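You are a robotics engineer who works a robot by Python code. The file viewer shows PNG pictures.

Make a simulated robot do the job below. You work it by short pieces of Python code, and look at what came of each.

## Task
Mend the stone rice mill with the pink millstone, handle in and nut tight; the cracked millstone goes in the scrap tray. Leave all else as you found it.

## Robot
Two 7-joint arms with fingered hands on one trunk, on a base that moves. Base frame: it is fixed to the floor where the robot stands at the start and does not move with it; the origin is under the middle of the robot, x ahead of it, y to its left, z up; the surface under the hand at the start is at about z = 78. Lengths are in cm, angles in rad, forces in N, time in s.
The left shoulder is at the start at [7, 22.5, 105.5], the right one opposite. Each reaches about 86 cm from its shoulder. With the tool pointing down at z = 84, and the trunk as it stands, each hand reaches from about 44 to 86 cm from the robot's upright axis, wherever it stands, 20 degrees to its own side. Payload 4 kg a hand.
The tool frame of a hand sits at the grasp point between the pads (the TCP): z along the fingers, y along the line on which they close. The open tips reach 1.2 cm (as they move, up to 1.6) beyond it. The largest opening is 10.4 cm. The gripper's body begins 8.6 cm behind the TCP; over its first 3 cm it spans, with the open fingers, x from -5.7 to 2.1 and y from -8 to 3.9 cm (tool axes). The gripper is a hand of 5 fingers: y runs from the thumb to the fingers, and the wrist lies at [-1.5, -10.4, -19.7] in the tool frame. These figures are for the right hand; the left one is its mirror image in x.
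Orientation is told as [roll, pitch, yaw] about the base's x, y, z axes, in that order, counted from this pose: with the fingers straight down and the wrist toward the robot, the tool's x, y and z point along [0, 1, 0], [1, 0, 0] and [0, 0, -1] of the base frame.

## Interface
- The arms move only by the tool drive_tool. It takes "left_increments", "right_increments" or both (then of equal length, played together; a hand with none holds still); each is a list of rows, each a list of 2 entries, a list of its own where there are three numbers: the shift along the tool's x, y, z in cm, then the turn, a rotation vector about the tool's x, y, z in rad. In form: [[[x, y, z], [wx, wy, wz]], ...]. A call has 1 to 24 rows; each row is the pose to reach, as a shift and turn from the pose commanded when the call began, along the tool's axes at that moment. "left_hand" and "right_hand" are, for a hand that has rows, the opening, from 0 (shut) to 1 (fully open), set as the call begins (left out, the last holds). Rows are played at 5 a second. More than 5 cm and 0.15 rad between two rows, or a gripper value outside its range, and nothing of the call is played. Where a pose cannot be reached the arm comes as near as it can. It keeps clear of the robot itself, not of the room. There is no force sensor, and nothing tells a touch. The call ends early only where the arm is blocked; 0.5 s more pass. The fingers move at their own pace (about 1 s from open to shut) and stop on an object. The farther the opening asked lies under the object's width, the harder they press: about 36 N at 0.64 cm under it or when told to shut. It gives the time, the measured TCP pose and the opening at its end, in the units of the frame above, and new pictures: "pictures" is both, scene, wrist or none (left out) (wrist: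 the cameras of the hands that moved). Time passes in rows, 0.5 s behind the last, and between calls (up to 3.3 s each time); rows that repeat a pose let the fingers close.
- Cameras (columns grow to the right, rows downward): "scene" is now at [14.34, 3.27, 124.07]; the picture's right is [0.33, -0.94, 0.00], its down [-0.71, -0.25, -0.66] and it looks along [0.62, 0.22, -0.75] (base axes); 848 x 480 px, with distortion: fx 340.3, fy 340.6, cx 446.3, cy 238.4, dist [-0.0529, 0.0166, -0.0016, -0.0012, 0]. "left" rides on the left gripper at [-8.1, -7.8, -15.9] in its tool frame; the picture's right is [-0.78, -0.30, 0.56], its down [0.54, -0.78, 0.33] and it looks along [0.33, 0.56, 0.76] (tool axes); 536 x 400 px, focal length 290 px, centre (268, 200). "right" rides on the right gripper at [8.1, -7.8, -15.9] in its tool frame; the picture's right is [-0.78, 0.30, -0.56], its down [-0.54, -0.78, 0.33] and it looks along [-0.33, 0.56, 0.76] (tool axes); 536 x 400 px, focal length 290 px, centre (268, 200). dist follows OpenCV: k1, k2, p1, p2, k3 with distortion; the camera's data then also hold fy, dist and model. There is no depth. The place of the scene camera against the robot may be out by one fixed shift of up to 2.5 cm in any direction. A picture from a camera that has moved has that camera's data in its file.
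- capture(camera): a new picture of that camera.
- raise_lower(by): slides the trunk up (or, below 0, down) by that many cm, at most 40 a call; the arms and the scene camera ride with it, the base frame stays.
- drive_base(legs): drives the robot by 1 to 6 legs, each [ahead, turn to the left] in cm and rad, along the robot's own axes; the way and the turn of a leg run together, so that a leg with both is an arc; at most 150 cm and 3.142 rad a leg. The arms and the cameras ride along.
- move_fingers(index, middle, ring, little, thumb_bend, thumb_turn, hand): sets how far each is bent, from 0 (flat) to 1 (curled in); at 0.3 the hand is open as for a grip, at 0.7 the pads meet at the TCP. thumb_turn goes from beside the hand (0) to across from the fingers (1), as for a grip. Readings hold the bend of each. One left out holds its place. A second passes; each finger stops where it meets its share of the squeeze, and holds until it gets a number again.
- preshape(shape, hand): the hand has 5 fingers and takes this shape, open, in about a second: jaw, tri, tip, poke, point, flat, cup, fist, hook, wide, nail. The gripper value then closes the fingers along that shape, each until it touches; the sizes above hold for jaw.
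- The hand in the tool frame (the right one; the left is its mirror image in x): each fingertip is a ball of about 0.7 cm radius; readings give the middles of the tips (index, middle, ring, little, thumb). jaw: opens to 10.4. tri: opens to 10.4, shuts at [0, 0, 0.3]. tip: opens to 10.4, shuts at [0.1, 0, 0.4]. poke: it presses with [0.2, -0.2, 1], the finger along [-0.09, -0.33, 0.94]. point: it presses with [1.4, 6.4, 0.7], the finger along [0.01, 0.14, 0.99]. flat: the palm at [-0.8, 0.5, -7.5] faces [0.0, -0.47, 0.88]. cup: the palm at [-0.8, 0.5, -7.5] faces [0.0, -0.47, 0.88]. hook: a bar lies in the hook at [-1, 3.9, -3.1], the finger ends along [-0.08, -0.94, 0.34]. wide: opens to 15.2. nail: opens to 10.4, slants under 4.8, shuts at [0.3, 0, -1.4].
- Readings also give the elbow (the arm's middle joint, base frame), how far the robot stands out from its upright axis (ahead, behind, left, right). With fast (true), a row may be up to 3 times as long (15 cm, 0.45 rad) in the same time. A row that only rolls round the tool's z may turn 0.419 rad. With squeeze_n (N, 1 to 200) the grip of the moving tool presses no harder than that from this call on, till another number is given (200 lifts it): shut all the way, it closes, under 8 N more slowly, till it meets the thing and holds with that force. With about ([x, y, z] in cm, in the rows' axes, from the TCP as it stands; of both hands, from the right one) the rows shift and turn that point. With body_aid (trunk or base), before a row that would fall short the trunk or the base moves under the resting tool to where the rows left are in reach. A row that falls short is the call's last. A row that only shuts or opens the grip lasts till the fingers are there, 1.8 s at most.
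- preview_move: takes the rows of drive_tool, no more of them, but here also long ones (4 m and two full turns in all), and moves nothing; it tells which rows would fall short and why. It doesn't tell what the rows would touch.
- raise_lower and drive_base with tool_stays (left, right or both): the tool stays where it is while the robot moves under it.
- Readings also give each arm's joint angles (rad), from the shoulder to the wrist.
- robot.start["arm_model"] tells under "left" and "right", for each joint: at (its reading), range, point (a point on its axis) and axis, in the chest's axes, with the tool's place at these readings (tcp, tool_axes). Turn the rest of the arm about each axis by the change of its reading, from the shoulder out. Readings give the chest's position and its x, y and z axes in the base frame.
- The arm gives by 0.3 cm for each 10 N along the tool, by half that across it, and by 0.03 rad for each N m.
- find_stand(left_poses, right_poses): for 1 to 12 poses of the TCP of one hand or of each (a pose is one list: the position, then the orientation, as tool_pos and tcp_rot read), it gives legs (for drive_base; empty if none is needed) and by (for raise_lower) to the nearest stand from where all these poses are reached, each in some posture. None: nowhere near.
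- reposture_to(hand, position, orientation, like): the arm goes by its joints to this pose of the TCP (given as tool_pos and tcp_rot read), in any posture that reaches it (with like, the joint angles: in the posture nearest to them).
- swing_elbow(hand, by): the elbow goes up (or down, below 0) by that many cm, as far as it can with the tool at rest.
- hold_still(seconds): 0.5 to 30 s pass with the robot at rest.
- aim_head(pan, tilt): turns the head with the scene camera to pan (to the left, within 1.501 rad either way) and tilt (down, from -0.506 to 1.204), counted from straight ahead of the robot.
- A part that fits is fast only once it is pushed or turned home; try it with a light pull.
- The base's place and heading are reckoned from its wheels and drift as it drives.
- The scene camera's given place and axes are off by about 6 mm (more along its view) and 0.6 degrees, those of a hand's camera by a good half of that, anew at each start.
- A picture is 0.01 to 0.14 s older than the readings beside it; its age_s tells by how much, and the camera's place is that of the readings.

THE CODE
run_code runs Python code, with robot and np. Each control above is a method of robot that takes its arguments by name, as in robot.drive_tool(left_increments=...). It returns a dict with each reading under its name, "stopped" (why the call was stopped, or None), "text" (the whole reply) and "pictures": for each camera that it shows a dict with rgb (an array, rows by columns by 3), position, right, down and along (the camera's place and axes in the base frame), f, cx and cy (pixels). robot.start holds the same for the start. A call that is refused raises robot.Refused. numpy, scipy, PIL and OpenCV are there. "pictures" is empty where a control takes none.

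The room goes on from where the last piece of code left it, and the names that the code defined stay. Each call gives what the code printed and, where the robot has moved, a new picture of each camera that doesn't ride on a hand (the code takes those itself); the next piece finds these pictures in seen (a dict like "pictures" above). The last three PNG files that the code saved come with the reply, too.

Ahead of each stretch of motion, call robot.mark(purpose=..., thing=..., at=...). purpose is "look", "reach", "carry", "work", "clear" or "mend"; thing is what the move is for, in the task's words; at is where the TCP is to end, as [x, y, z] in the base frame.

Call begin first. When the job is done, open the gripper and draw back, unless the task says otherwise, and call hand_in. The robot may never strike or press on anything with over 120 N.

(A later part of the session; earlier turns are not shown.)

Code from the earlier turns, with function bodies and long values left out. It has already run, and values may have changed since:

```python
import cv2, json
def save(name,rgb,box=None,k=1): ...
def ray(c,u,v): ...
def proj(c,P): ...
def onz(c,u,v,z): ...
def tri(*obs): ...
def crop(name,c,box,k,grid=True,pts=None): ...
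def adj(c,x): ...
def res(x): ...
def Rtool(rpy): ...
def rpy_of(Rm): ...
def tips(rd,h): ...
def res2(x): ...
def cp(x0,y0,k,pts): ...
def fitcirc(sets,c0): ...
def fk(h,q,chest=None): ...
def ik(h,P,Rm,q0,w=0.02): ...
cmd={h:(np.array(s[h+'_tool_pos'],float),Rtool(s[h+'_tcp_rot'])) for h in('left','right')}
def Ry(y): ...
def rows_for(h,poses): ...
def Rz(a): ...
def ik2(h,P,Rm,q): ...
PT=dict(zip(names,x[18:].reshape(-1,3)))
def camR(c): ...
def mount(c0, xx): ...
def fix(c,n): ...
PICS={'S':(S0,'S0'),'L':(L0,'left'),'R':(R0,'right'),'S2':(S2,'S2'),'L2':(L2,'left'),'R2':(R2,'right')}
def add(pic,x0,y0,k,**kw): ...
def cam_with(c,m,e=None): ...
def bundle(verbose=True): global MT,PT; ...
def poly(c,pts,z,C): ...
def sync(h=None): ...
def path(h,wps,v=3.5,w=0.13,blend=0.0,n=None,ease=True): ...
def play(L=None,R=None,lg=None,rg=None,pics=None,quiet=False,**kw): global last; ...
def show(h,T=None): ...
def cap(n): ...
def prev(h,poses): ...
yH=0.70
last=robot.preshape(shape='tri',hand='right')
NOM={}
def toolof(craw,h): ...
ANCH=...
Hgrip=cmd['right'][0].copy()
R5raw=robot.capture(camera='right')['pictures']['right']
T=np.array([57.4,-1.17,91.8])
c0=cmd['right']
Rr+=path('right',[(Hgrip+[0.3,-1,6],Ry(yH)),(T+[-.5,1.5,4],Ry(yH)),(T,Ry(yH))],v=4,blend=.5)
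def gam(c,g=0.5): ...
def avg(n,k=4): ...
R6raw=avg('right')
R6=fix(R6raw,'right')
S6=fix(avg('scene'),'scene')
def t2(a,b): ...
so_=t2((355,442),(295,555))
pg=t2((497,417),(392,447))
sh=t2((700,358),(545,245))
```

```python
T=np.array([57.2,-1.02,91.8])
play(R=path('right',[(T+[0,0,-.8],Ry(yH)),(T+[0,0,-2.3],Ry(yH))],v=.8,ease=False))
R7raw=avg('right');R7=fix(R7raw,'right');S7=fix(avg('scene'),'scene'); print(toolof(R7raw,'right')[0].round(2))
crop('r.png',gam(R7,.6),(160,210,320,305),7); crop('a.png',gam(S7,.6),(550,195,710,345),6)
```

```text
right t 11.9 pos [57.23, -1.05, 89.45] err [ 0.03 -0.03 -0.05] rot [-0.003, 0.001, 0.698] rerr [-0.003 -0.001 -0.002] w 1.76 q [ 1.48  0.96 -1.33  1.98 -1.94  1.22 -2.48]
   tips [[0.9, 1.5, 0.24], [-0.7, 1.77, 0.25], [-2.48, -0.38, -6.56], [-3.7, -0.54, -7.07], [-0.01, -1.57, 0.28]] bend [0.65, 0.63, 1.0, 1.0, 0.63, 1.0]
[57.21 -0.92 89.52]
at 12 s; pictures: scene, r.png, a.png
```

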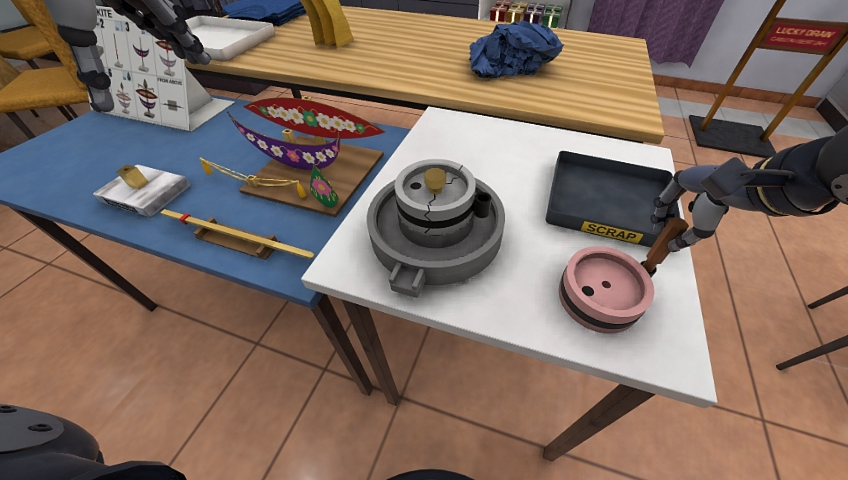

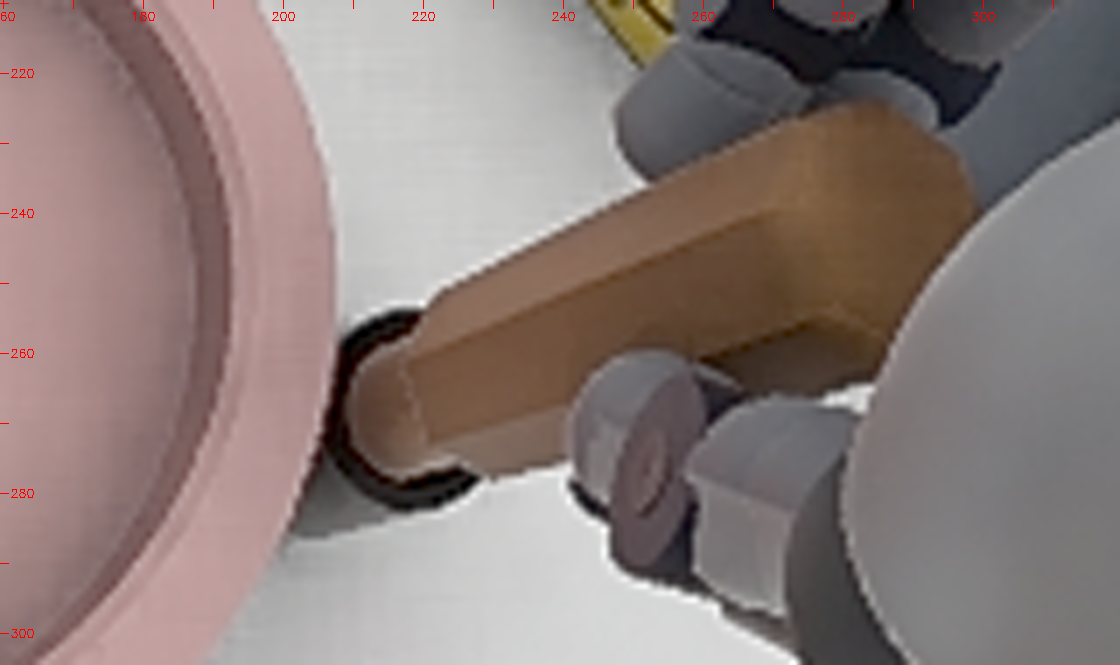

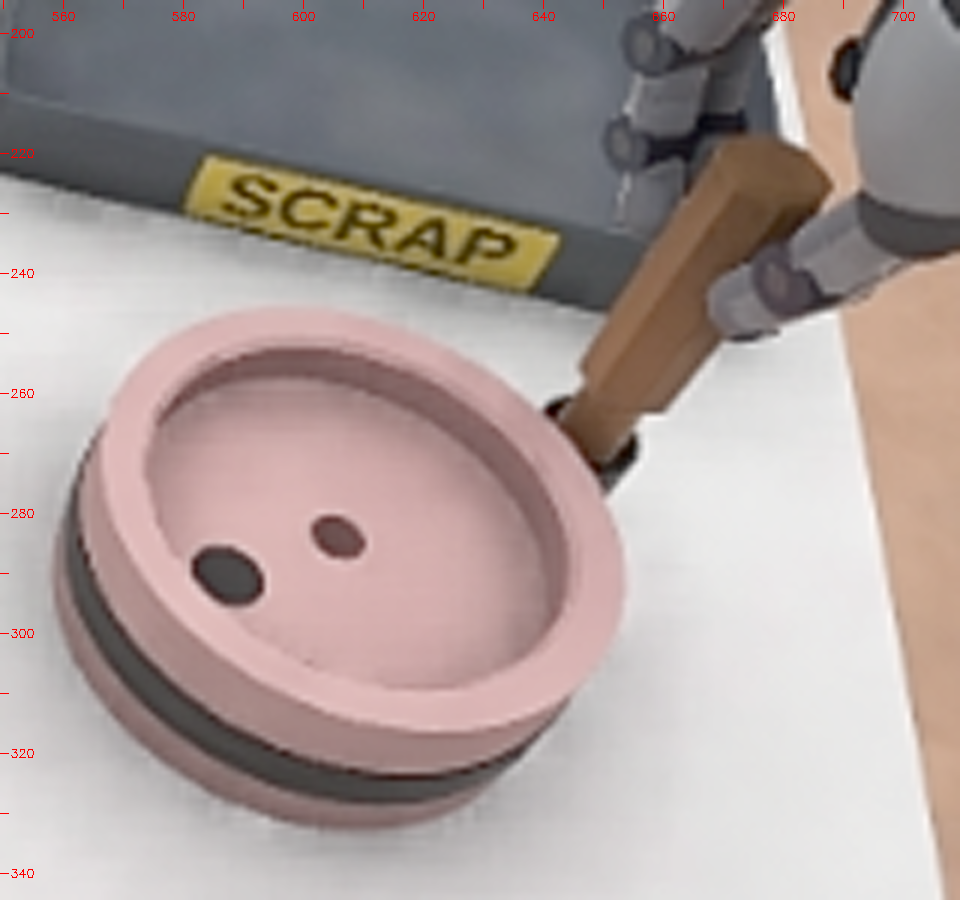

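```python
robot.mark(purpose='work',thing='handle',at=[57.2,-1.02,87.4])
play(R=path('right',[([57.2,-1.02,86.9],Ry(yH))],v=.7,ease=False))
R8raw=avg('right');R8=fix(R8raw,'right');S8=fix(avg('scene'),'scene'); print(toolof(R8raw,'right')[0].round(2))
crop('r.png',gam(R8,.6),(160,210,320,305),7); crop('a.png',gam(S8,.6),(550,195,710,345),6)
```

```text
right t 13.2 pos [57.32, -0.96, 87.47] err [0.12 0.06 0.57] rot [-0.005, -0.005, 0.698] rerr [-0.001 -0.007 -0.002] w 1.73 q [ 1.43  0.96 -1.35  1.99 -1.99  1.18 -2.47]
   tips [[0.91, 1.36, 0.38], [-0.68, 1.69, 0.38], [-2.48, -0.38, -6.56], [-3.7, -0.54, -7.07], [0.16, -1.61, 0.36]] bend [0.65, 0.63, 1.0, 1.0, 0.63, 1.0]
[57.29 -0.92 87.47]
at 13 s; pictures: scene, r.png, a.png
```

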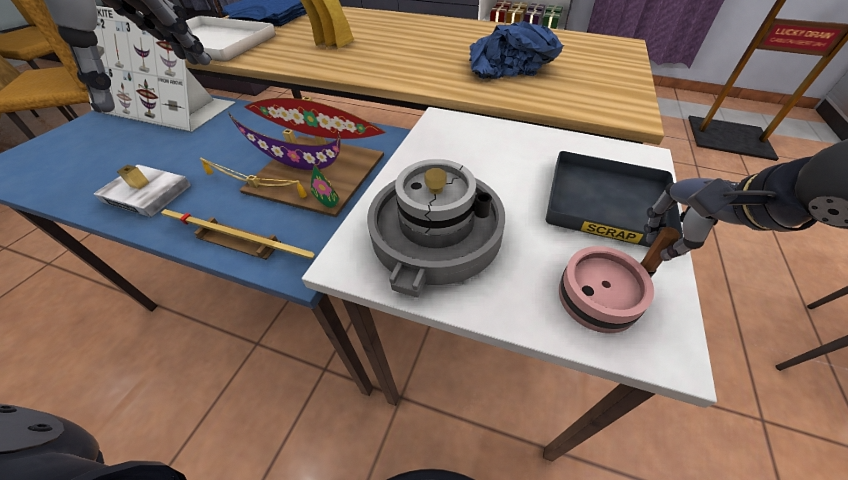

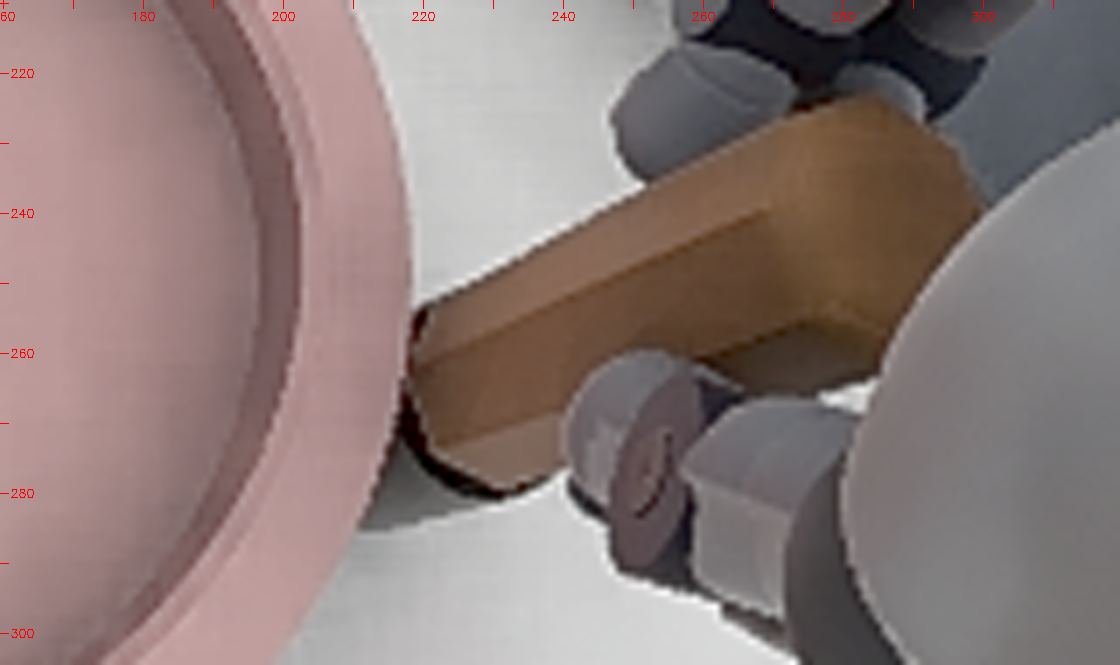

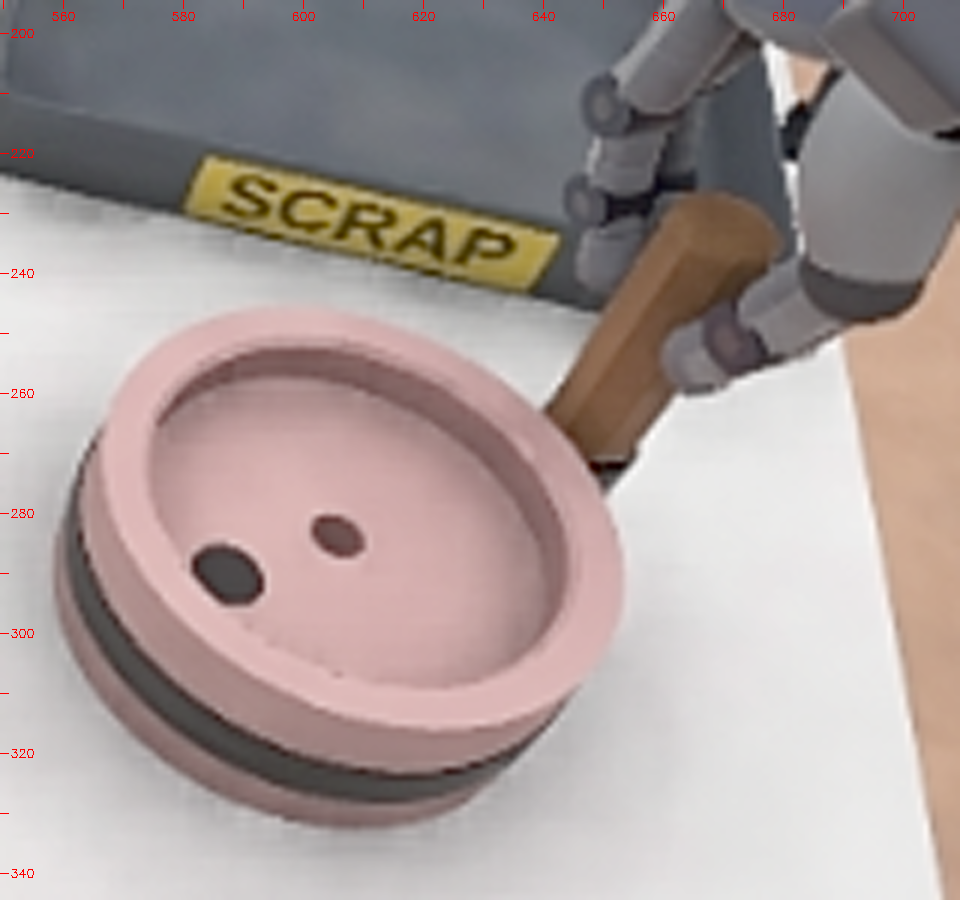

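```python
play(R=path('right',[([57.2,-1.02,87.88],Ry(yH))],v=.5,ease=False))
R9raw=avg('right');R9=fix(R9raw,'right');S9=fix(avg('scene'),'scene'); print(toolof(R9raw,'right')[0].round(2))
crop('r.png',gam(R9,.6),(160,210,320,305),7); crop('a.png',gam(S9,.6),(550,195,710,345),6)
def shift(a,b,box):
    x0,y0,x1,y1=box; g=lambda c:cv2.cvtColor(np.asarray(c['rgb'])[y0:y1,x0:x1],cv2.COLOR_RGB2GRAY).astype(np.float32)
    Wm=np.eye(2,3,dtype=np.float32); cv2.findTransformECC(g(a),g(b),Wm,cv2.MOTION_TRANSLATION,(3,200,1e-6),None,1); return Wm[:,2].round(2)
print('scene: hole',shift(S8,S9,(598,277,614,292)),'rim by socket',shift(S8,S9,(625,252,641,270)),'handle top',shift(S8,S9,(660,224,676,238)))
print('wrist: rim',shift(R8,R9,(190,225,216,260)),'socket',shift(R8,R9,(205,275,225,290)),'handle',shift(R8,R9,(225,240,250,258)))
```

```text
right t 14.1 pos [57.18, -0.8, 87.88] err [-0.02  0.22  0.  ] rot [-0.003, 0.0, 0.698] rerr [-0.002 -0.002 -0.002] w 1.45 q [ 1.44  0.96 -1.35  1.98 -1.98  1.19 -2.48]
   tips [[0.81, 0.88, 0.17], [-1.01, 0.71, -0.1], [-2.48, -0.38, -6.56], [-3.7, -0.54, -7.07], [0.91, 0.1, -0.42]] bend [0.71, 0.71, 1.0, 1.0, 0.67, 0.98]
[57.23 -0.67 87.98]
scene: hole [4.92 0.35] rim by socket [5.93 1.08] handle top [-0.39  2.12]
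Traceback (most recent call last):
  File "code25", line 9, in <module>
    print('wrist: rim',shift(R8,R9,(190,225,216,260)),'socket',shift(R8,R9,(205,275,225,290)),'handle',shift(R8,R9,(225,240,250,258)))
                                                               ~~~~~^^^^^^^^^^^^^^^^^^^^^^^^^
  File "code25", line 7, in shift
    Wm=np.eye(2,3,dtype=np.float32); cv2.findTransformECC(g(a),g(b),Wm,cv2.MOTION_TRANSLATION,(3,200,1e-6),None,1); return Wm[:,2].round(2)
                                     ~~~~~~~~~~~~~~~~~~~~^^^^^^^^^^^^^^^^^^^^^^^^^^^^^^^^^^^^^^^^^^^^^^^^^^^^^^^^^
cv2.error: OpenCV(4.12.0) /io/opencv/modules/video/src/ecc.cpp:574: error: (-7:Iterations do not converge) NaN encountered. in function 'findTransformECC'
at 14 s; pictures: scene, r.png, a.png
```

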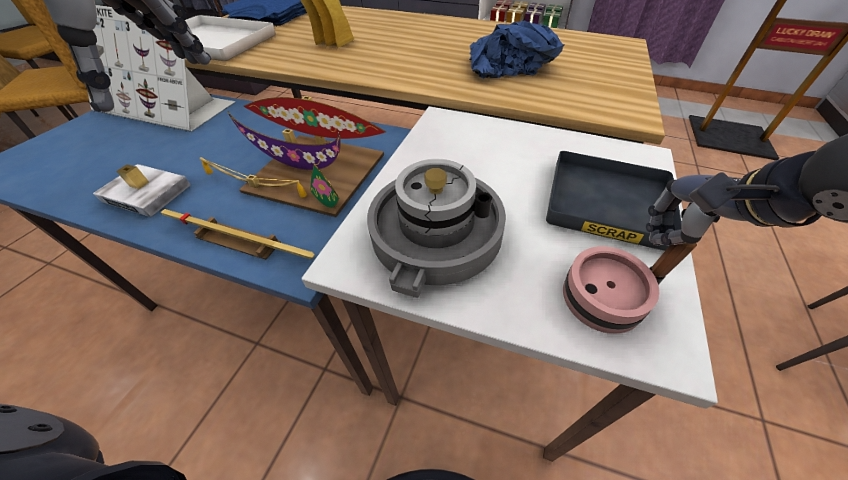

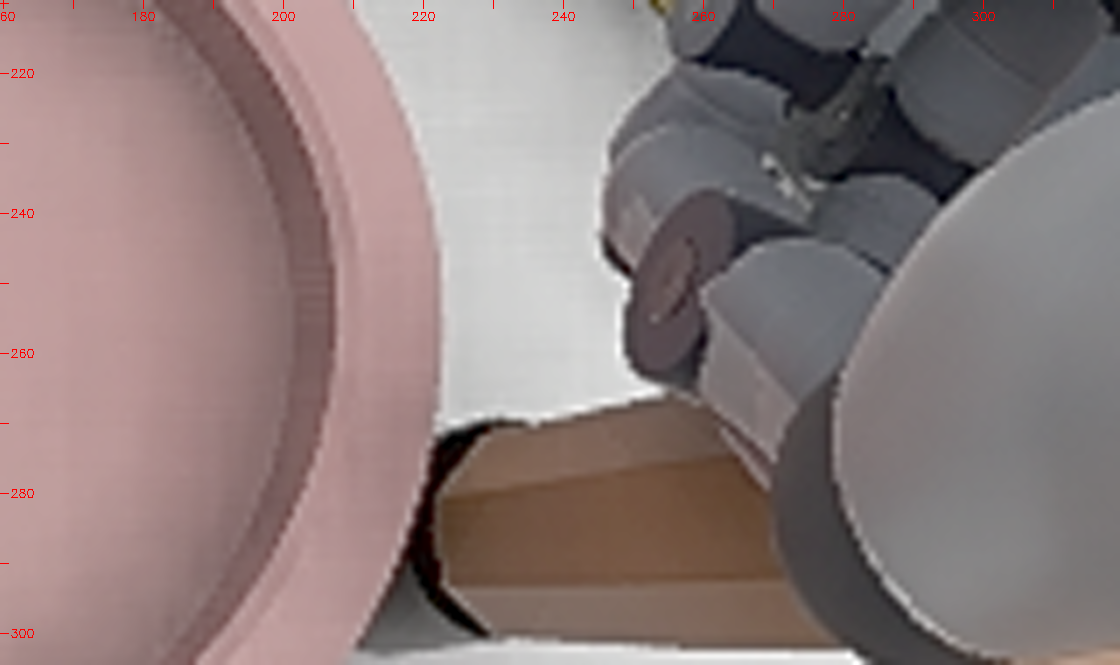

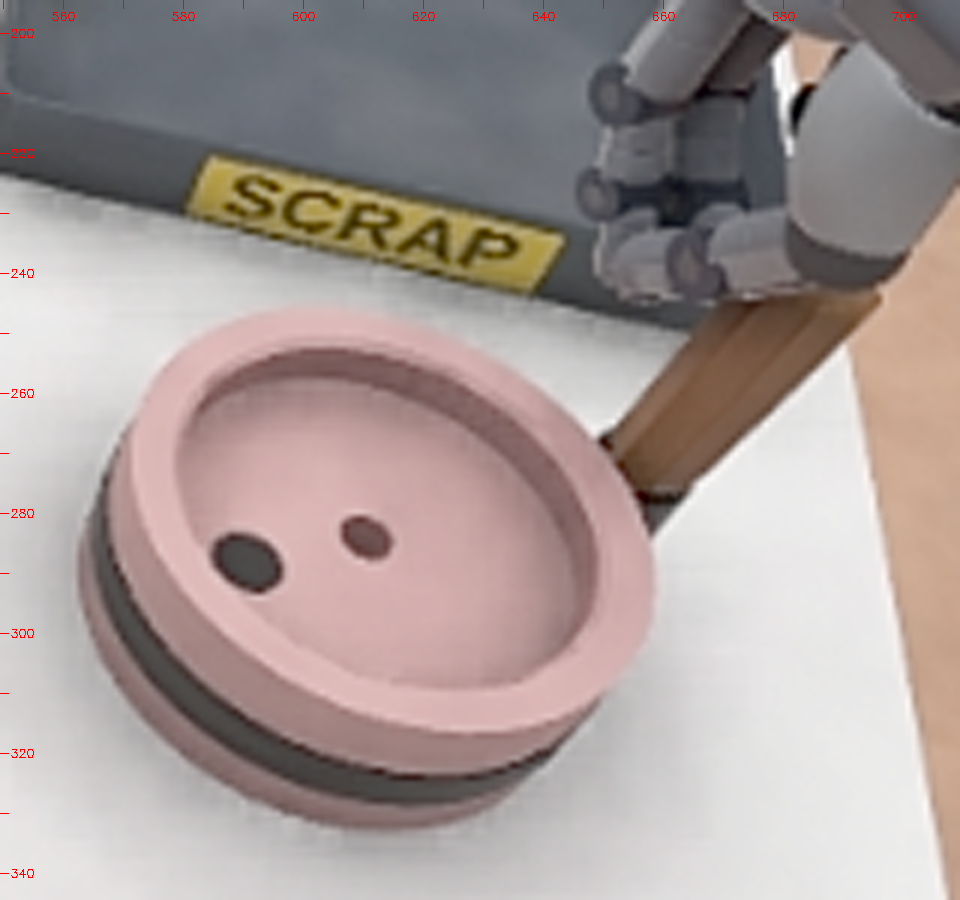

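```python
crop('r.png',gam(R9,.7),(40,140,380,380),3)
pc=tri((R9,*cp(40,140,3,[(0,0)])[0]),(S9,0,0)) if False else None
S9=fix(avg('scene'),'scene'); crop('a.png',gam(S9,.7),(620,215,710,300),10)
Lx=cap('left'); save('l.png',Lx['rgb'],k=1.5)
```

```text
at 14 s; pictures: r.png, a.png, l.png
```

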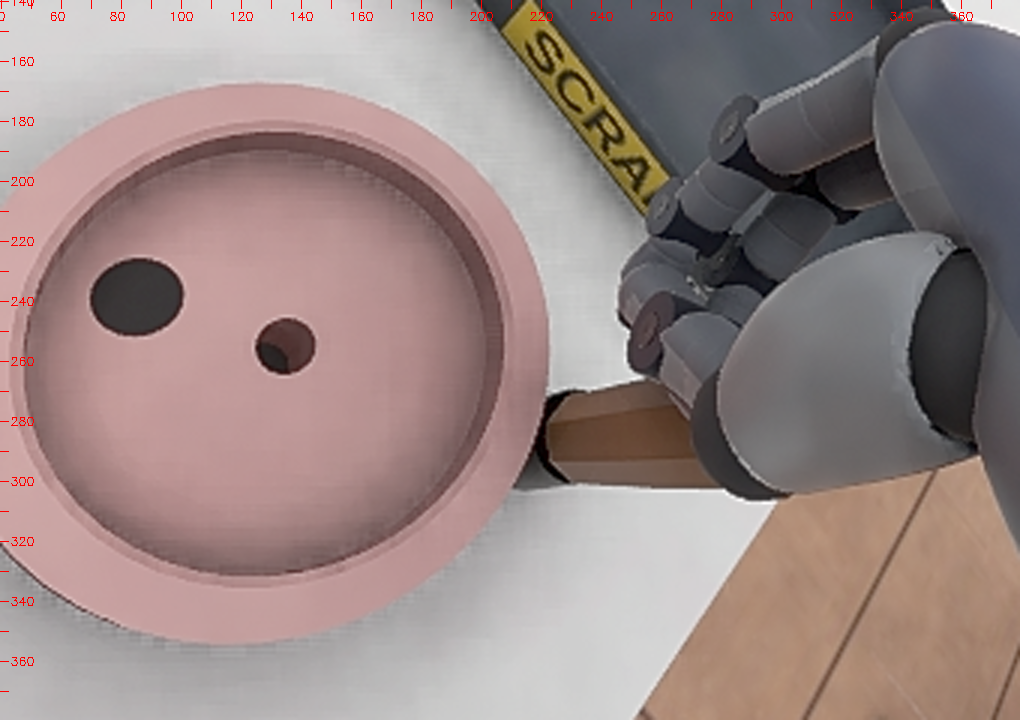

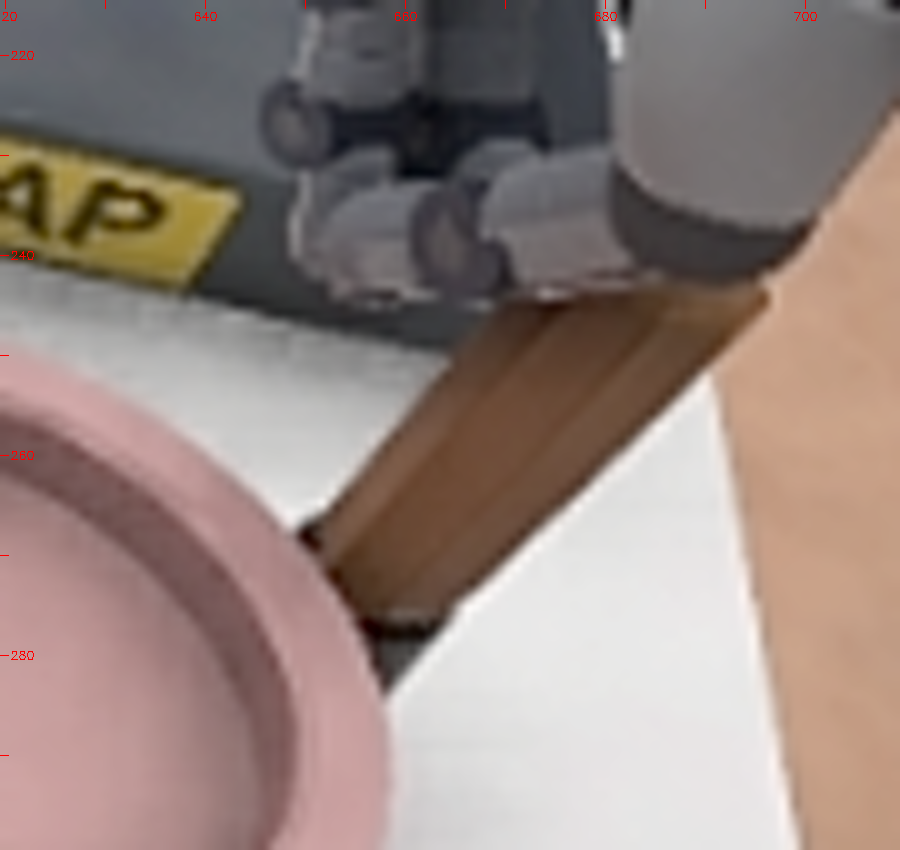

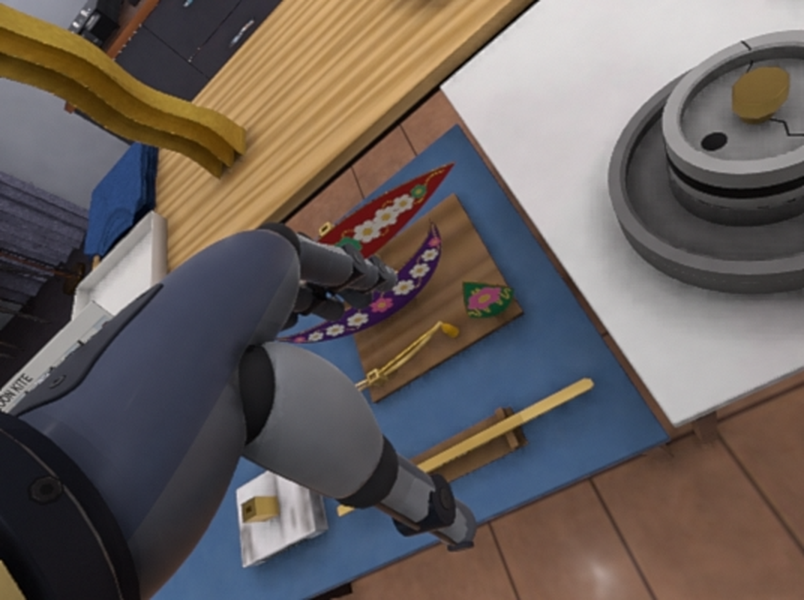

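```python
robot.mark(purpose='clear',thing='handle',at=[55.5,2.5,98])
c=cmd['right'][0]; ex=Ry(yH)[:,0]
play(R=path('right',[(c+ex*.8+[0,0,1.2],Ry(yH)),(c+ex*1.2+[0,0,5],Ry(yH)),([55.5,2.5,98],Ry(yH))],v=2.5,blend=.3))
R10raw=avg('right');R10=fix(R10raw,'right');S10=fix(avg('scene'),'scene')
crop('r.png',gam(R10,.7),(40,180,340,400),4); crop('a.png',gam(S10,.7),(550,195,710,345),6)
N=np.array([46.55,31.42,90.9])
for y0,sg in((0.3,1),(0.3,-1),(-1.0,1)):
    a=path('left',[(N+[0,0,5],Ry(y0))],v=8,w=.3,ease=False)+[(N,Ry(y0))]
    n0=len(a); a+=[(N,Ry(y0+sg*k)) for k in np.arange(.25,3.8,.25)]
    print(y0,sg,n0); prev('left',a)
```

```text
right t 15.9 pos [55.51, 2.54, 97.89] err [ 0.01  0.04 -0.11] rot [-0.003, 0.002, 0.7] rerr [-0.004 -0.     0.   ] w 0.0 q [ 1.63  0.82 -1.25  1.93 -1.82  1.41 -2.43]
   tips [[0.88, 0.34, 0.27], [-1.07, -0.82, -0.28], [-2.52, -0.71, -5.91], [-3.58, -0.77, -6.52], [0.0, 0.77, -0.24]] bend [0.71, 0.75, 0.97, 0.98, 0.74, 1.0]
0.3 1 6
left hand would fall short: row 10, 11, 12, 13, 14, 15, 16, 17, 18, 19, 20, 21 (row 10: joint 1, 2 at its end (1 is at the shoulder); short by 0.2 cm and 0.279 rad; another posture of the arm reaches the last pose; with body_aid the robot looks for a place from which the rows are in reach)
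left fingertips at the last pose, as now bent (base frame): [[42.6, 27.3, 90.6], [43.9, 26.2, 90.5], [45.2, 25.0, 90.9], [46.5, 24.4, 92.8], [50.3, 36.2, 90.7]]
0.3 -1 6
left hand would fall short: row 15, 16, 17, 18, 19, 20, 21 (row 15: joint 1, 2 at its end (1 is at the shoulder); short by 0.2 cm and 0.122 rad; another posture of the arm reaches the last pose; with body_aid the robot looks for a place from which the rows are in reach)
left fingertips at the last pose, as now bent (base frame): [[41.3, 33.8, 90.6], [40.7, 32.2, 90.5], [40.1, 30.6, 90.9], [39.9, 29.1, 92.8], [52.3, 29.7, 90.7]]
-1.0 1 6
left hand would fall short: row 15, 16, 17, 18, 19, 20, 21 (row 15: joint 1, 2 at its end (1 is at the shoulder); short by 0.1 cm and 0.244 rad; another posture of the arm reaches the last pose; with body_aid the robot looks for a place from which the rows are in reach)
left fingertips at the last pose, as now bent (base frame): [[41.5, 34.3, 90.6], [40.8, 32.7, 90.5], [40.0, 31.2, 90.9], [39.7, 29.7, 92.8], [52.1, 29.3, 90.7]]
at 16 s; pictures: scene, r.png, a.png
```

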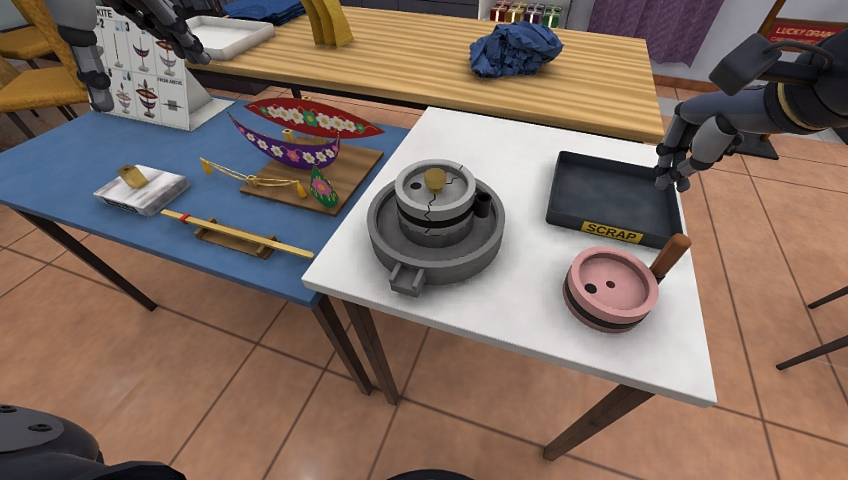

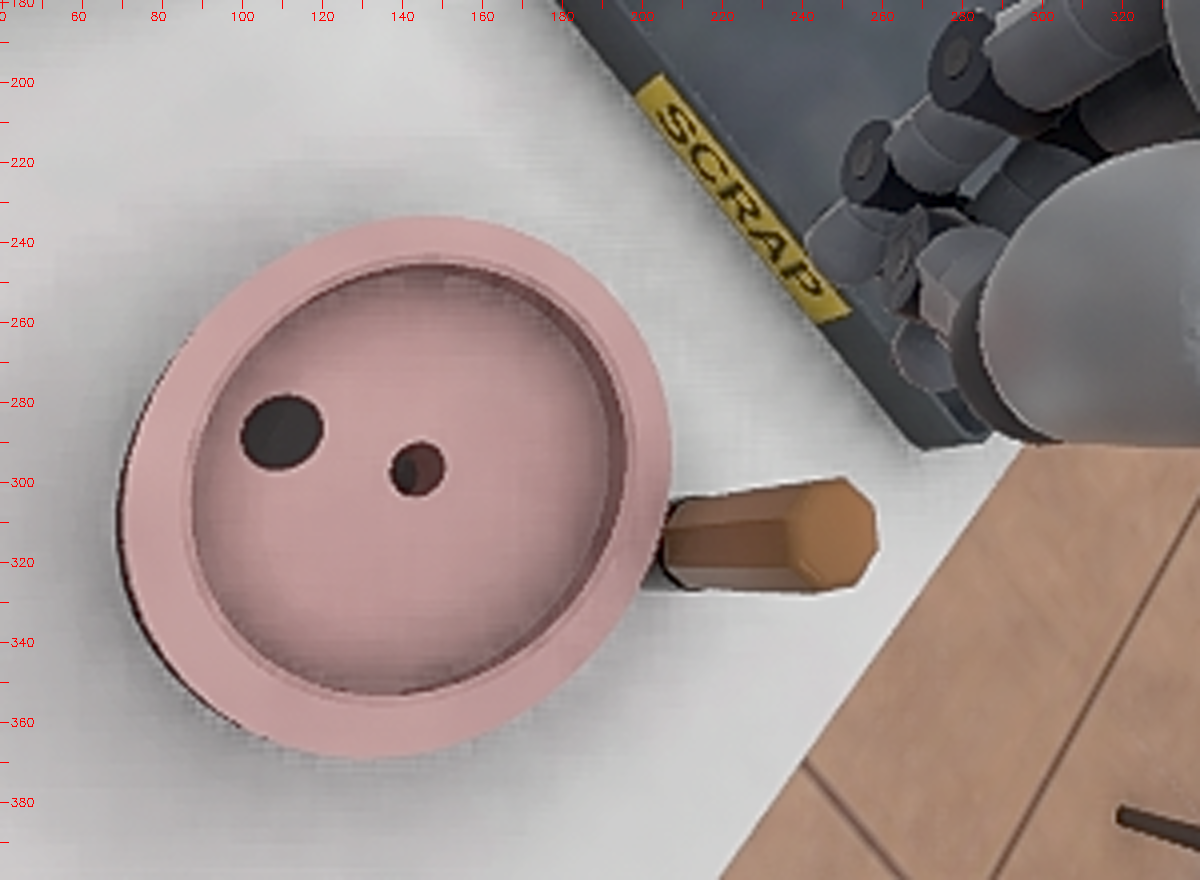

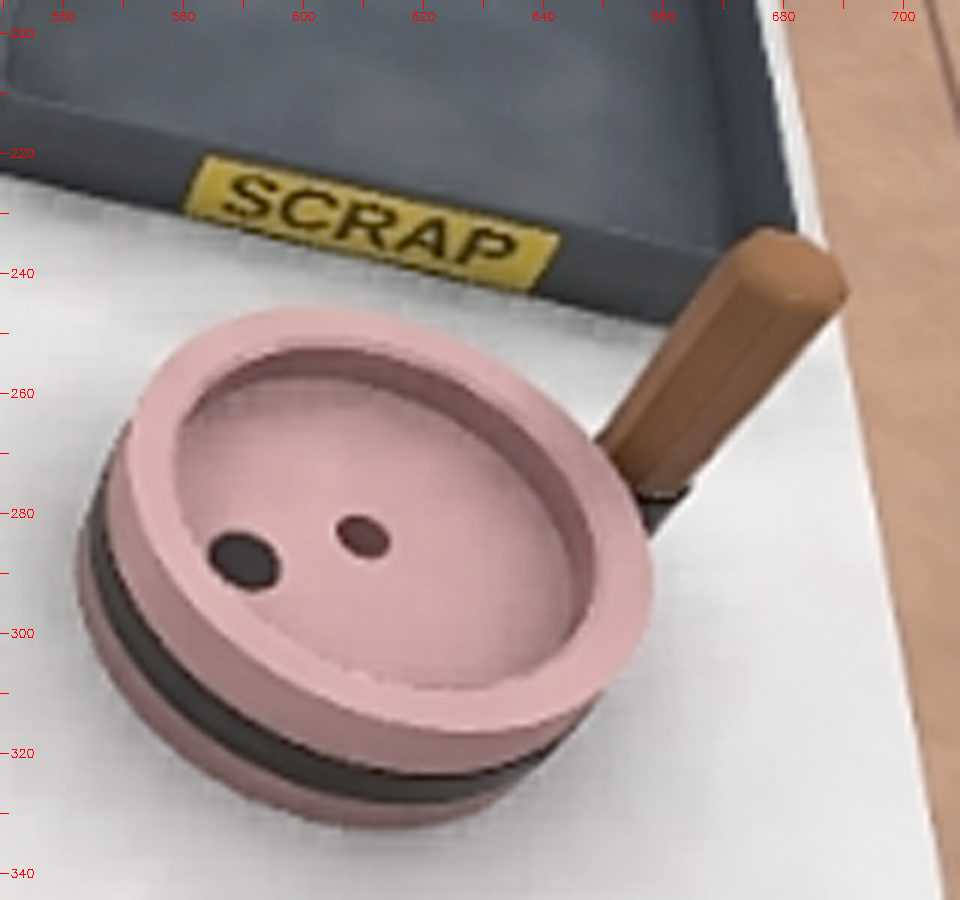

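```python
TH=0.3
def ikb(h,P,Rm,q): return ik2(h,Rz(-TH)@np.array(P),Rz(-TH)@Rm,q)
for q0 in([1.2,0.8,-0.8,1.9,1.2,-1.7,0.0],[1.5,0.9,-1.2,1.9,1.5,-1.6,0.0]):
  q=np.array(q0)
  print()
  for y in np.arange(-1.5,2.6,.4):
    q,e=ikb('left',N,Ry(y),q); print(round(y,1),q.round(2),round(e,3),(Rz(TH)@fk('left',q)[2][3]).round(0))
```

```text
-1.5 [ 1.14  0.55 -0.65  1.43  1.66 -1.84 -0.98] 0.0 [21. 47. 95.]
-1.1 [ 1.06  0.63 -0.6   1.62  1.53 -1.68 -0.6 ] 0.0 [18. 48. 93.]
-0.7 [ 1.    0.67 -0.57  1.8   1.33 -1.59 -0.18] 0.0 [16. 49. 92.]
-0.3 [ 0.97  0.67 -0.58  1.95  1.07 -1.62  0.26] 0.0 [16. 49. 92.]
0.1 [ 0.98  0.61 -0.63  2.03  0.81 -1.79  0.66] 0.0 [18. 48. 91.]
0.5 [ 1.09  0.59 -0.8   2.03  0.69 -1.96  1.09] 0.0 [20. 47. 94.]
0.9 [ 1.49  0.63 -1.31  1.95  0.93 -1.96  1.71] 0.0 [ 21.  49. 104.]
1.3 [ 1.76  0.53 -1.64  1.81  1.22 -1.96  2.18] 0.0 [ 23.  46. 111.]
1.7 [ 1.89  0.41 -1.84  1.64  1.5  -1.96  2.52] 0.0 [ 25.  43. 115.]
2.1 [ 1.96  0.3  -1.99  1.44  1.77 -1.96  2.79] 0.0 [ 26.  40. 117.]
2.5 [ 2.1   0.14 -2.34  1.25  2.21 -1.83  2.95] 0.0 [ 27.  35. 121.]

-1.5 [ 1.31  0.68 -0.99  1.43  1.88 -1.64 -1.03] 0.0 [ 19.  50. 100.]
-1.1 [ 1.27  0.79 -0.97  1.62  1.75 -1.43 -0.62] 0.0 [16. 52. 99.]
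-0.7 [ 1.25  0.86 -0.98  1.8   1.53 -1.31 -0.14] 0.0 [14. 53. 99.]
-0.3 [ 1.25  0.87 -0.99  1.95  1.25 -1.35  0.38] 0.0 [14. 53. 99.]
0.1 [ 1.26  0.81 -1.02  2.03  1.01 -1.54  0.85] 0.0 [15. 52. 99.]
0.5 [ 1.29  0.71 -1.06  2.03  0.86 -1.81  1.25] 0.0 [19. 50. 99.]
0.9 [ 1.49  0.63 -1.31  1.95  0.93 -1.96  1.71] 0.0 [ 21.  49. 104.]
1.3 [ 1.76  0.53 -1.64  1.81  1.22 -1.96  2.18] 0.0 [ 23.  46. 111.]
1.7 [ 1.89  0.41 -1.84  1.64  1.5  -1.96  2.52] 0.0 [ 25.  43. 115.]
2.1 [ 1.96  0.3  -1.99  1.44  1.77 -1.96  2.79] 0.0 [ 26.  40. 117.]
2.5 [ 2.1   0.14 -2.34  1.25  2.21 -1.83  2.95] 0.0 [ 27.  35. 121.]
at 16 s; pictures: none, as the robot has not moved
```

```python
y0=np.radians(-73); Ph=N+[0,0,5.5]
for q0 in([1.5,0.9,-1.3,1.6,2.0,-1.4,-0.7],[1.8,0.9,-1.6,1.6,2.2,-1.3,-0.8]):
    qa,e=ikb('left',Ph,Ry(y0),np.array(q0)); print(qa.round(2),e)
    qs=np.array(last['left_joint angles'])
    for t in np.linspace(0,1,7):
        P_,R_,pts=fk('left',qs+(qa-qs)*t); print('  ',(Rz(TH)@P_).round(1),rpy_of(Rz(TH)@R_).round(2),'elbow',(Rz(TH)@pts[3]).round(0))
    q=qa
    for y in np.arange(y0,2.0,.52):
        q,e=ikb('left',N,Ry(y),q); print('     ',round(y,1),q.round(2),round(e,3),(Rz(TH)@fk('left',q)[2][3]).round(0))
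```

```text
[ 1.58  0.78 -1.25  1.5   2.03 -1.45 -0.81] 2.198994272814888e-10
   [ 25.5  51.8 108.7] [-0.  -0.   0.3] elbow [ -9.  55. 110.]
   [ 27.4  52.  104.5] [-0.12  0.03  0.09] elbow [ -7.  56. 105.]
   [ 30.9  50.  101. ] [-0.21  0.   -0.16] elbow [ -4.  56. 102.]
   [35.2 46.2 98.6] [-0.23 -0.05 -0.44] elbow [  1.  56. 100.]
   [39.7 41.2 97.2] [-0.19 -0.09 -0.73] elbow [  7.  55. 100.]
   [43.5 35.9 96.6] [-0.1  -0.08 -1.01] elbow [ 12.  54. 102.]
   [46.5 31.4 96.4] [ 0.   -0.   -1.27] elbow [ 17.  52. 106.]
      -1.3 [ 1.48  0.81 -1.28  1.54  1.99 -1.36 -0.86] 0.0 [ 16.  52. 104.]
      -0.8 [ 1.49  0.92 -1.31  1.78  1.7  -1.14 -0.22] 0.0 [ 13.  54. 104.]
      -0.2 [ 1.5   0.94 -1.32  1.96  1.3  -1.2   0.52] 0.0 [ 13.  54. 105.]
      0.3 [ 1.53  0.84 -1.35  2.04  1.04 -1.49  1.16] 0.0 [ 16.  53. 105.]
      0.8 [ 1.55  0.67 -1.39  1.98  0.98 -1.85  1.66] 0.0 [ 20.  50. 105.]
      1.3 [ 1.77  0.52 -1.66  1.8   1.24 -1.96  2.2 ] 0.0 [ 23.  46. 111.]
      1.8 [ 1.92  0.37 -1.9   1.56  1.6  -1.96  2.63] 0.0 [ 26.  42. 116.]
[ 1.79  0.81 -1.58  1.5   2.21 -1.32 -0.9 ] 2.2098096800085987e-10
   [ 25.5  51.8 108.7] [-0.  -0.   0.3] elbow [ -9.  55. 110.]
   [ 27.7  51.3 104.2] [-0.14  0.03  0.06] elbow [ -7.  56. 105.]
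   [ 31.5  48.5 100.8] [-0.24 -0.01 -0.22] elbow [ -3.  56. 102.]
   [36.  43.9 98.6] [-0.26 -0.08 -0.51] elbow [  2.  56. 101.]
   [40.2 38.7 97.4] [-0.21 -0.12 -0.8 ] elbow [  7.  56. 102.]
   [43.7 34.  96.7] [-0.11 -0.1  -1.06] elbow [ 12.  54. 106.]
   [46.5 31.4 96.4] [ 0.    0.   -1.27] elbow [ 16.  52. 111.]
      -1.3 [ 1.7   0.83 -1.61  1.54  2.17 -1.22 -0.94] 0.0 [ 16.  52. 109.]
      -0.8 [ 1.78  0.94 -1.69  1.78  1.86 -0.96 -0.26] 0.0 [ 12.  54. 110.]
      -0.2 [ 1.82  0.95 -1.71  1.96  1.4  -1.01  0.57] 0.0 [ 12.  54. 110.]
      0.3 [ 1.84  0.84 -1.73  2.04  1.14 -1.3   1.26] 0.0 [ 15.  52. 111.]
      0.8 [ 1.86  0.67 -1.75  1.98  1.15 -1.63  1.79] 0.0 [ 19.  49. 113.]
      1.3 [ 1.85  0.51 -1.75  1.8   1.29 -1.89  2.23] 0.0 [ 23.  46. 113.]
      1.8 [ 1.92  0.37 -1.9   1.56  1.6  -1.96  2.63] 0.0 [ 26.  42. 116.]
at 16 s; pictures: none, as the robot has not moved
```

```python
robot.mark(purpose='reach',thing='nut',at=[46.55,31.42,90.9])
last=robot.preshape(shape='tri',hand='left')
last=robot.reposture_to(hand='left',position=[float(v) for v in Ph],orientation=[0,0,float(y0)],like=[1.79,0.81,-1.58,1.5,2.21,-1.32,-0.9])
print(last['stopped']); cmd['left']=(Ph.copy(),Ry(y0)); show('left')
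L11raw=avg('left');L11=fix(L11raw,'left'); Pt,Rt=toolof(L11raw,'left'); print(Pt.round(2),rpy_of(Rt).round(3))
tpl=tips(last,'left')
crop('l.png',gam(L11,.8),(190,140,460,380),4,pts=proj(L11,np.array(list(PT.values())+list(tpl))))
S11=fix(avg('scene'),'scene'); crop('a.png',gam(S11,.8),(370,90,520,240),6,pts=proj(S11,np.array(list(PT.values())+list(tpl))))
prev('left',[(N,Ry(y0))]+[(N,Ry(y0+k)) for k in np.arange(.26,3.7,.26)])
```

```text
None
left t 20.9 pos [46.66, 31.42, 96.33] err [ 0.11  0.   -0.07] rot [0.002, 0.001, -1.273] rerr [ 0.002 -0.002  0.001] w 10.26 q [ 1.79  0.8  -1.58  1.5   2.21 -1.31 -0.89]
   tips [[-0.84, 5.88, 0.33], [0.94, 5.87, 0.4], [2.52, -0.8, -5.5], [3.61, -0.79, -6.15], [-0.04, -5.97, 0.28]] bend [0.31, 0.3, 0.95, 0.96, 0.3, 0.97]
[46.52 31.68 96.34] [ 0.004  0.002 -1.272]
left hand would fall short: row 14, 15 (row 14: joint 6, 7 at its end (1 is at the shoulder); short by 0.1 cm and 0.698 rad; another posture of the arm reaches the last pose; with body_aid the robot looks for a place from which the rows are in reach)
left fingertips at the last pose, as now bent (base frame): [[43.0, 36.1, 90.6], [41.7, 34.9, 90.5], [45.4, 29.1, 96.5], [44.6, 28.3, 97.1], [50.8, 27.2, 90.7]]
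at 21 s; pictures: scene, l.png, a.png
```

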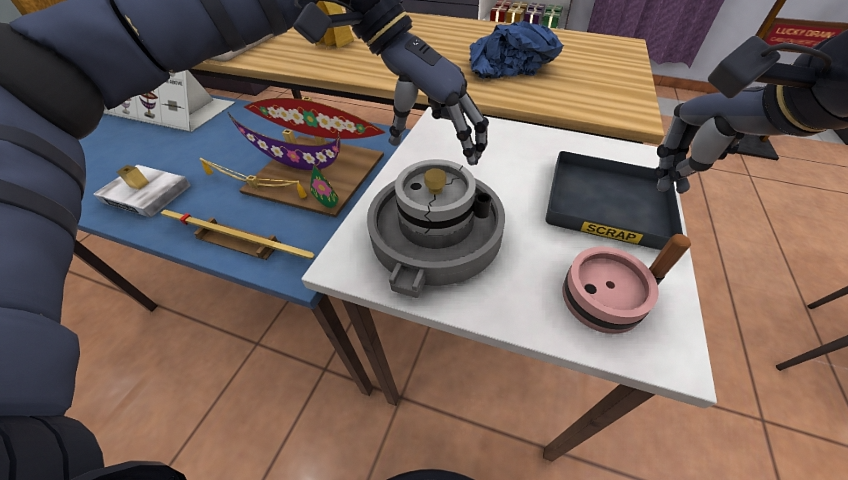

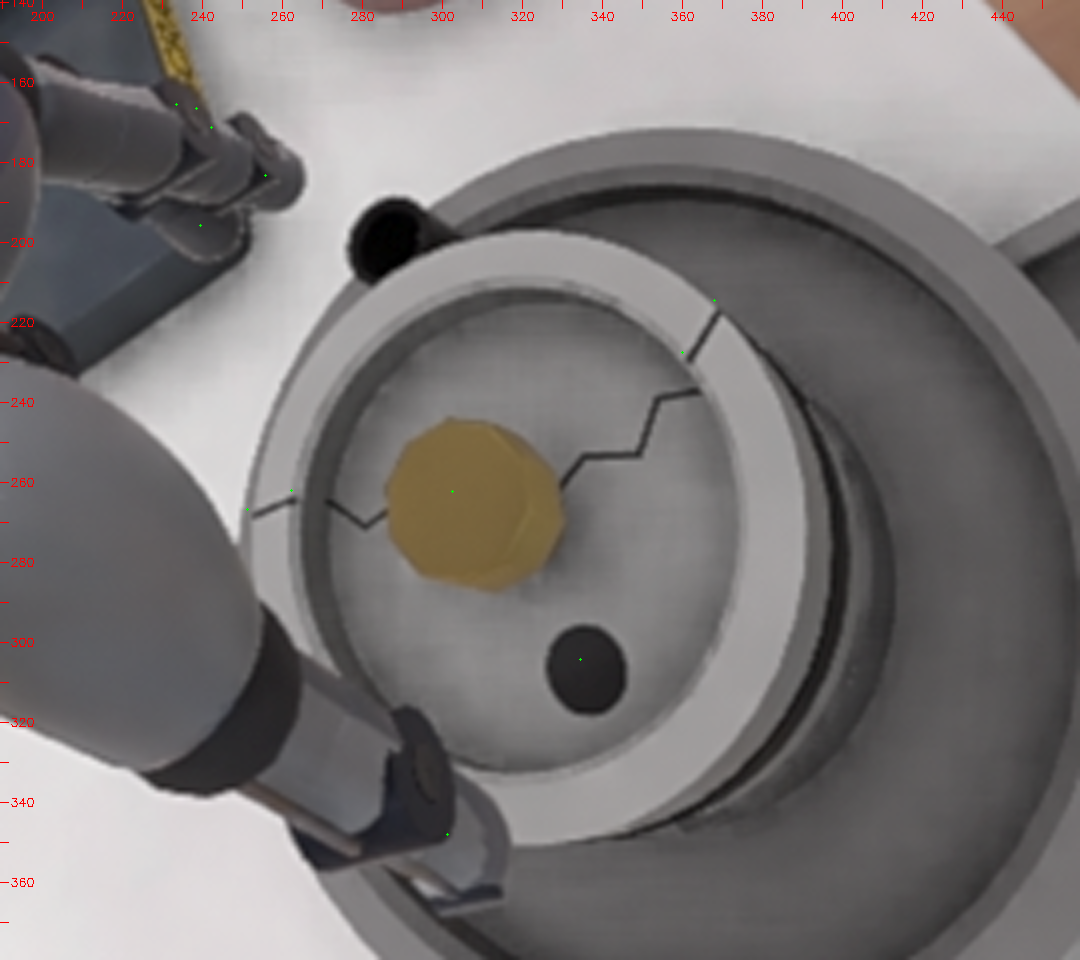

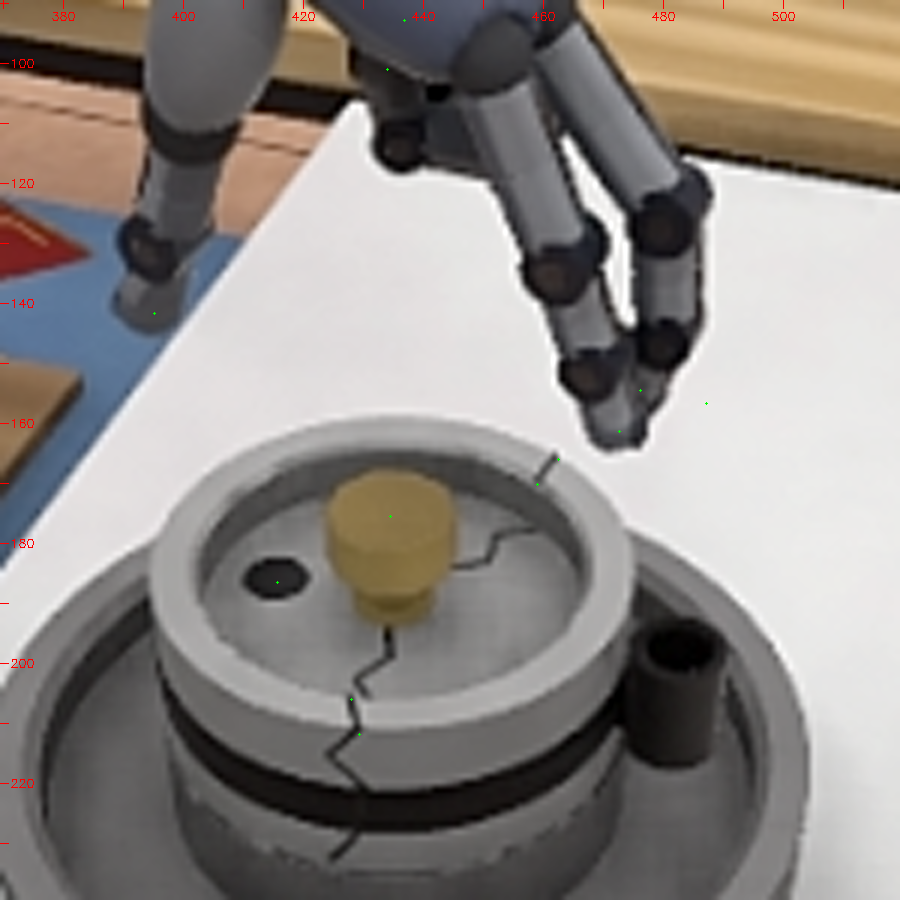

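```python
NOM['left']=(np.array([-8.1,-7.8,-15.9]),NOM['left'][1]); NOM['right']=(np.array([8.1,-7.8,-15.9]),NOM['right'][1])
PICS['L11']=(L11raw,'left'); PICS['R5']=(R5raw,'right'); PICS['R6']=(R6raw,'right')
add('L11',190,140,4,greyF=(586,670),crFO=(252,517),crFI=(296,499),crNI=(689,361),crNO=(720,311),nut=(456,500))
add('R5',105,160,5,crFO=(638,127),crFI=(587,155),crNI=(46,389),crNO=(8,470),nut=(335,127))
add('R6',65,160,4,pinkC=(198,384)); add('R6',180,240,14,pinkS=(355,442))
ANCH_full=list(ANCH); ANCH=[a for a in ANCH if a[0] in('S','S2')][:8]
CS=bundle()
print('--- with finger anchors'); PTa=dict(PT); ANCH=ANCH_full; CS=bundle()
Pt,Rt=toolof(L11raw,'left'); print(Pt.round(2))
print(Rt.T@(PT['nut']-Pt),Rt.T@(PTa['nut']-Pt))
```

```text
cost 34.5 265
S0 [ 1.9204e+00 -3.7750e-01  1.0521e+00 -2.0000e-04  8.6000e-03  4.1000e-03]
S2 [ 2.0217 -0.3449  0.83   -0.0021  0.0092  0.0049]
left [ 7.710e-02 -9.150e-02 -1.003e-01 -1.400e-03 -1.000e-04 -3.800e-03]
right [ 0.1436  0.0167 -0.3469 -0.0044 -0.0015  0.0057]
labTL [62.44 10.81 81.  ]
labBL [62.48 10.74 78.63]
labTR [65.57  1.17 81.  ]
labBR [65.54  1.07 78.63]
trayFL [78.74 22.55 81.86]
pinkC [51.02  3.16 81.67]
pinkF [48.29  4.99 81.66]
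pinkS [57.24 -1.08 82.47]
tabNR [ 44.82 -15.33  77.82]
greyF [45.5  34.49 88.63]
crFO [52.69 30.48 90.04]
crFI [51.39 30.26 90.08]
crNI [41.92 29.17 90.08]
crNO [41.14 28.29 90.04]
nut [46.49 31.39 91.64]
handle [48.74 24.13 96.76]
--- with finger anchors
cost 41.7 273
S0 [ 1.9095e+00 -3.9510e-01  1.0011e+00 -1.4000e-03  9.5000e-03  4.4000e-03]
S2 [ 2.0548 -0.343   0.7749 -0.0032  0.0098  0.0052]
left [ 0.126  -0.1442 -0.1094 -0.0007  0.0008 -0.0027]
right [ 0.1434  0.1192 -0.3772 -0.005  -0.0012  0.0067]
labTL [62.32 10.7  81.06]
labBL [62.36 10.63 78.68]
labTR [65.44  1.08 81.06]
labBR [65.41  0.97 78.68]
trayFL [78.6  22.41 81.9 ]
pinkC [50.92  3.07 81.72]
pinkF [48.2   4.91 81.72]
pinkS [57.12 -1.17 82.53]
tabNR [ 44.71 -15.39  77.9 ]
greyF [45.45 34.38 88.66]
crFO [52.61 30.36 90.08]
crFI [51.32 30.14 90.11]
crNI [41.86 29.07 90.11]
crNO [41.08 28.19 90.07]
nut [46.43 31.28 91.67]
handle [48.66 24.02 96.8 ]
[46.55 31.53 96.4 ]
[-0.20084641  0.21572941  4.72217682] [-0.10859682  0.12607216  4.75047574]
at 21 s; pictures: none, as the robot has not moved
```

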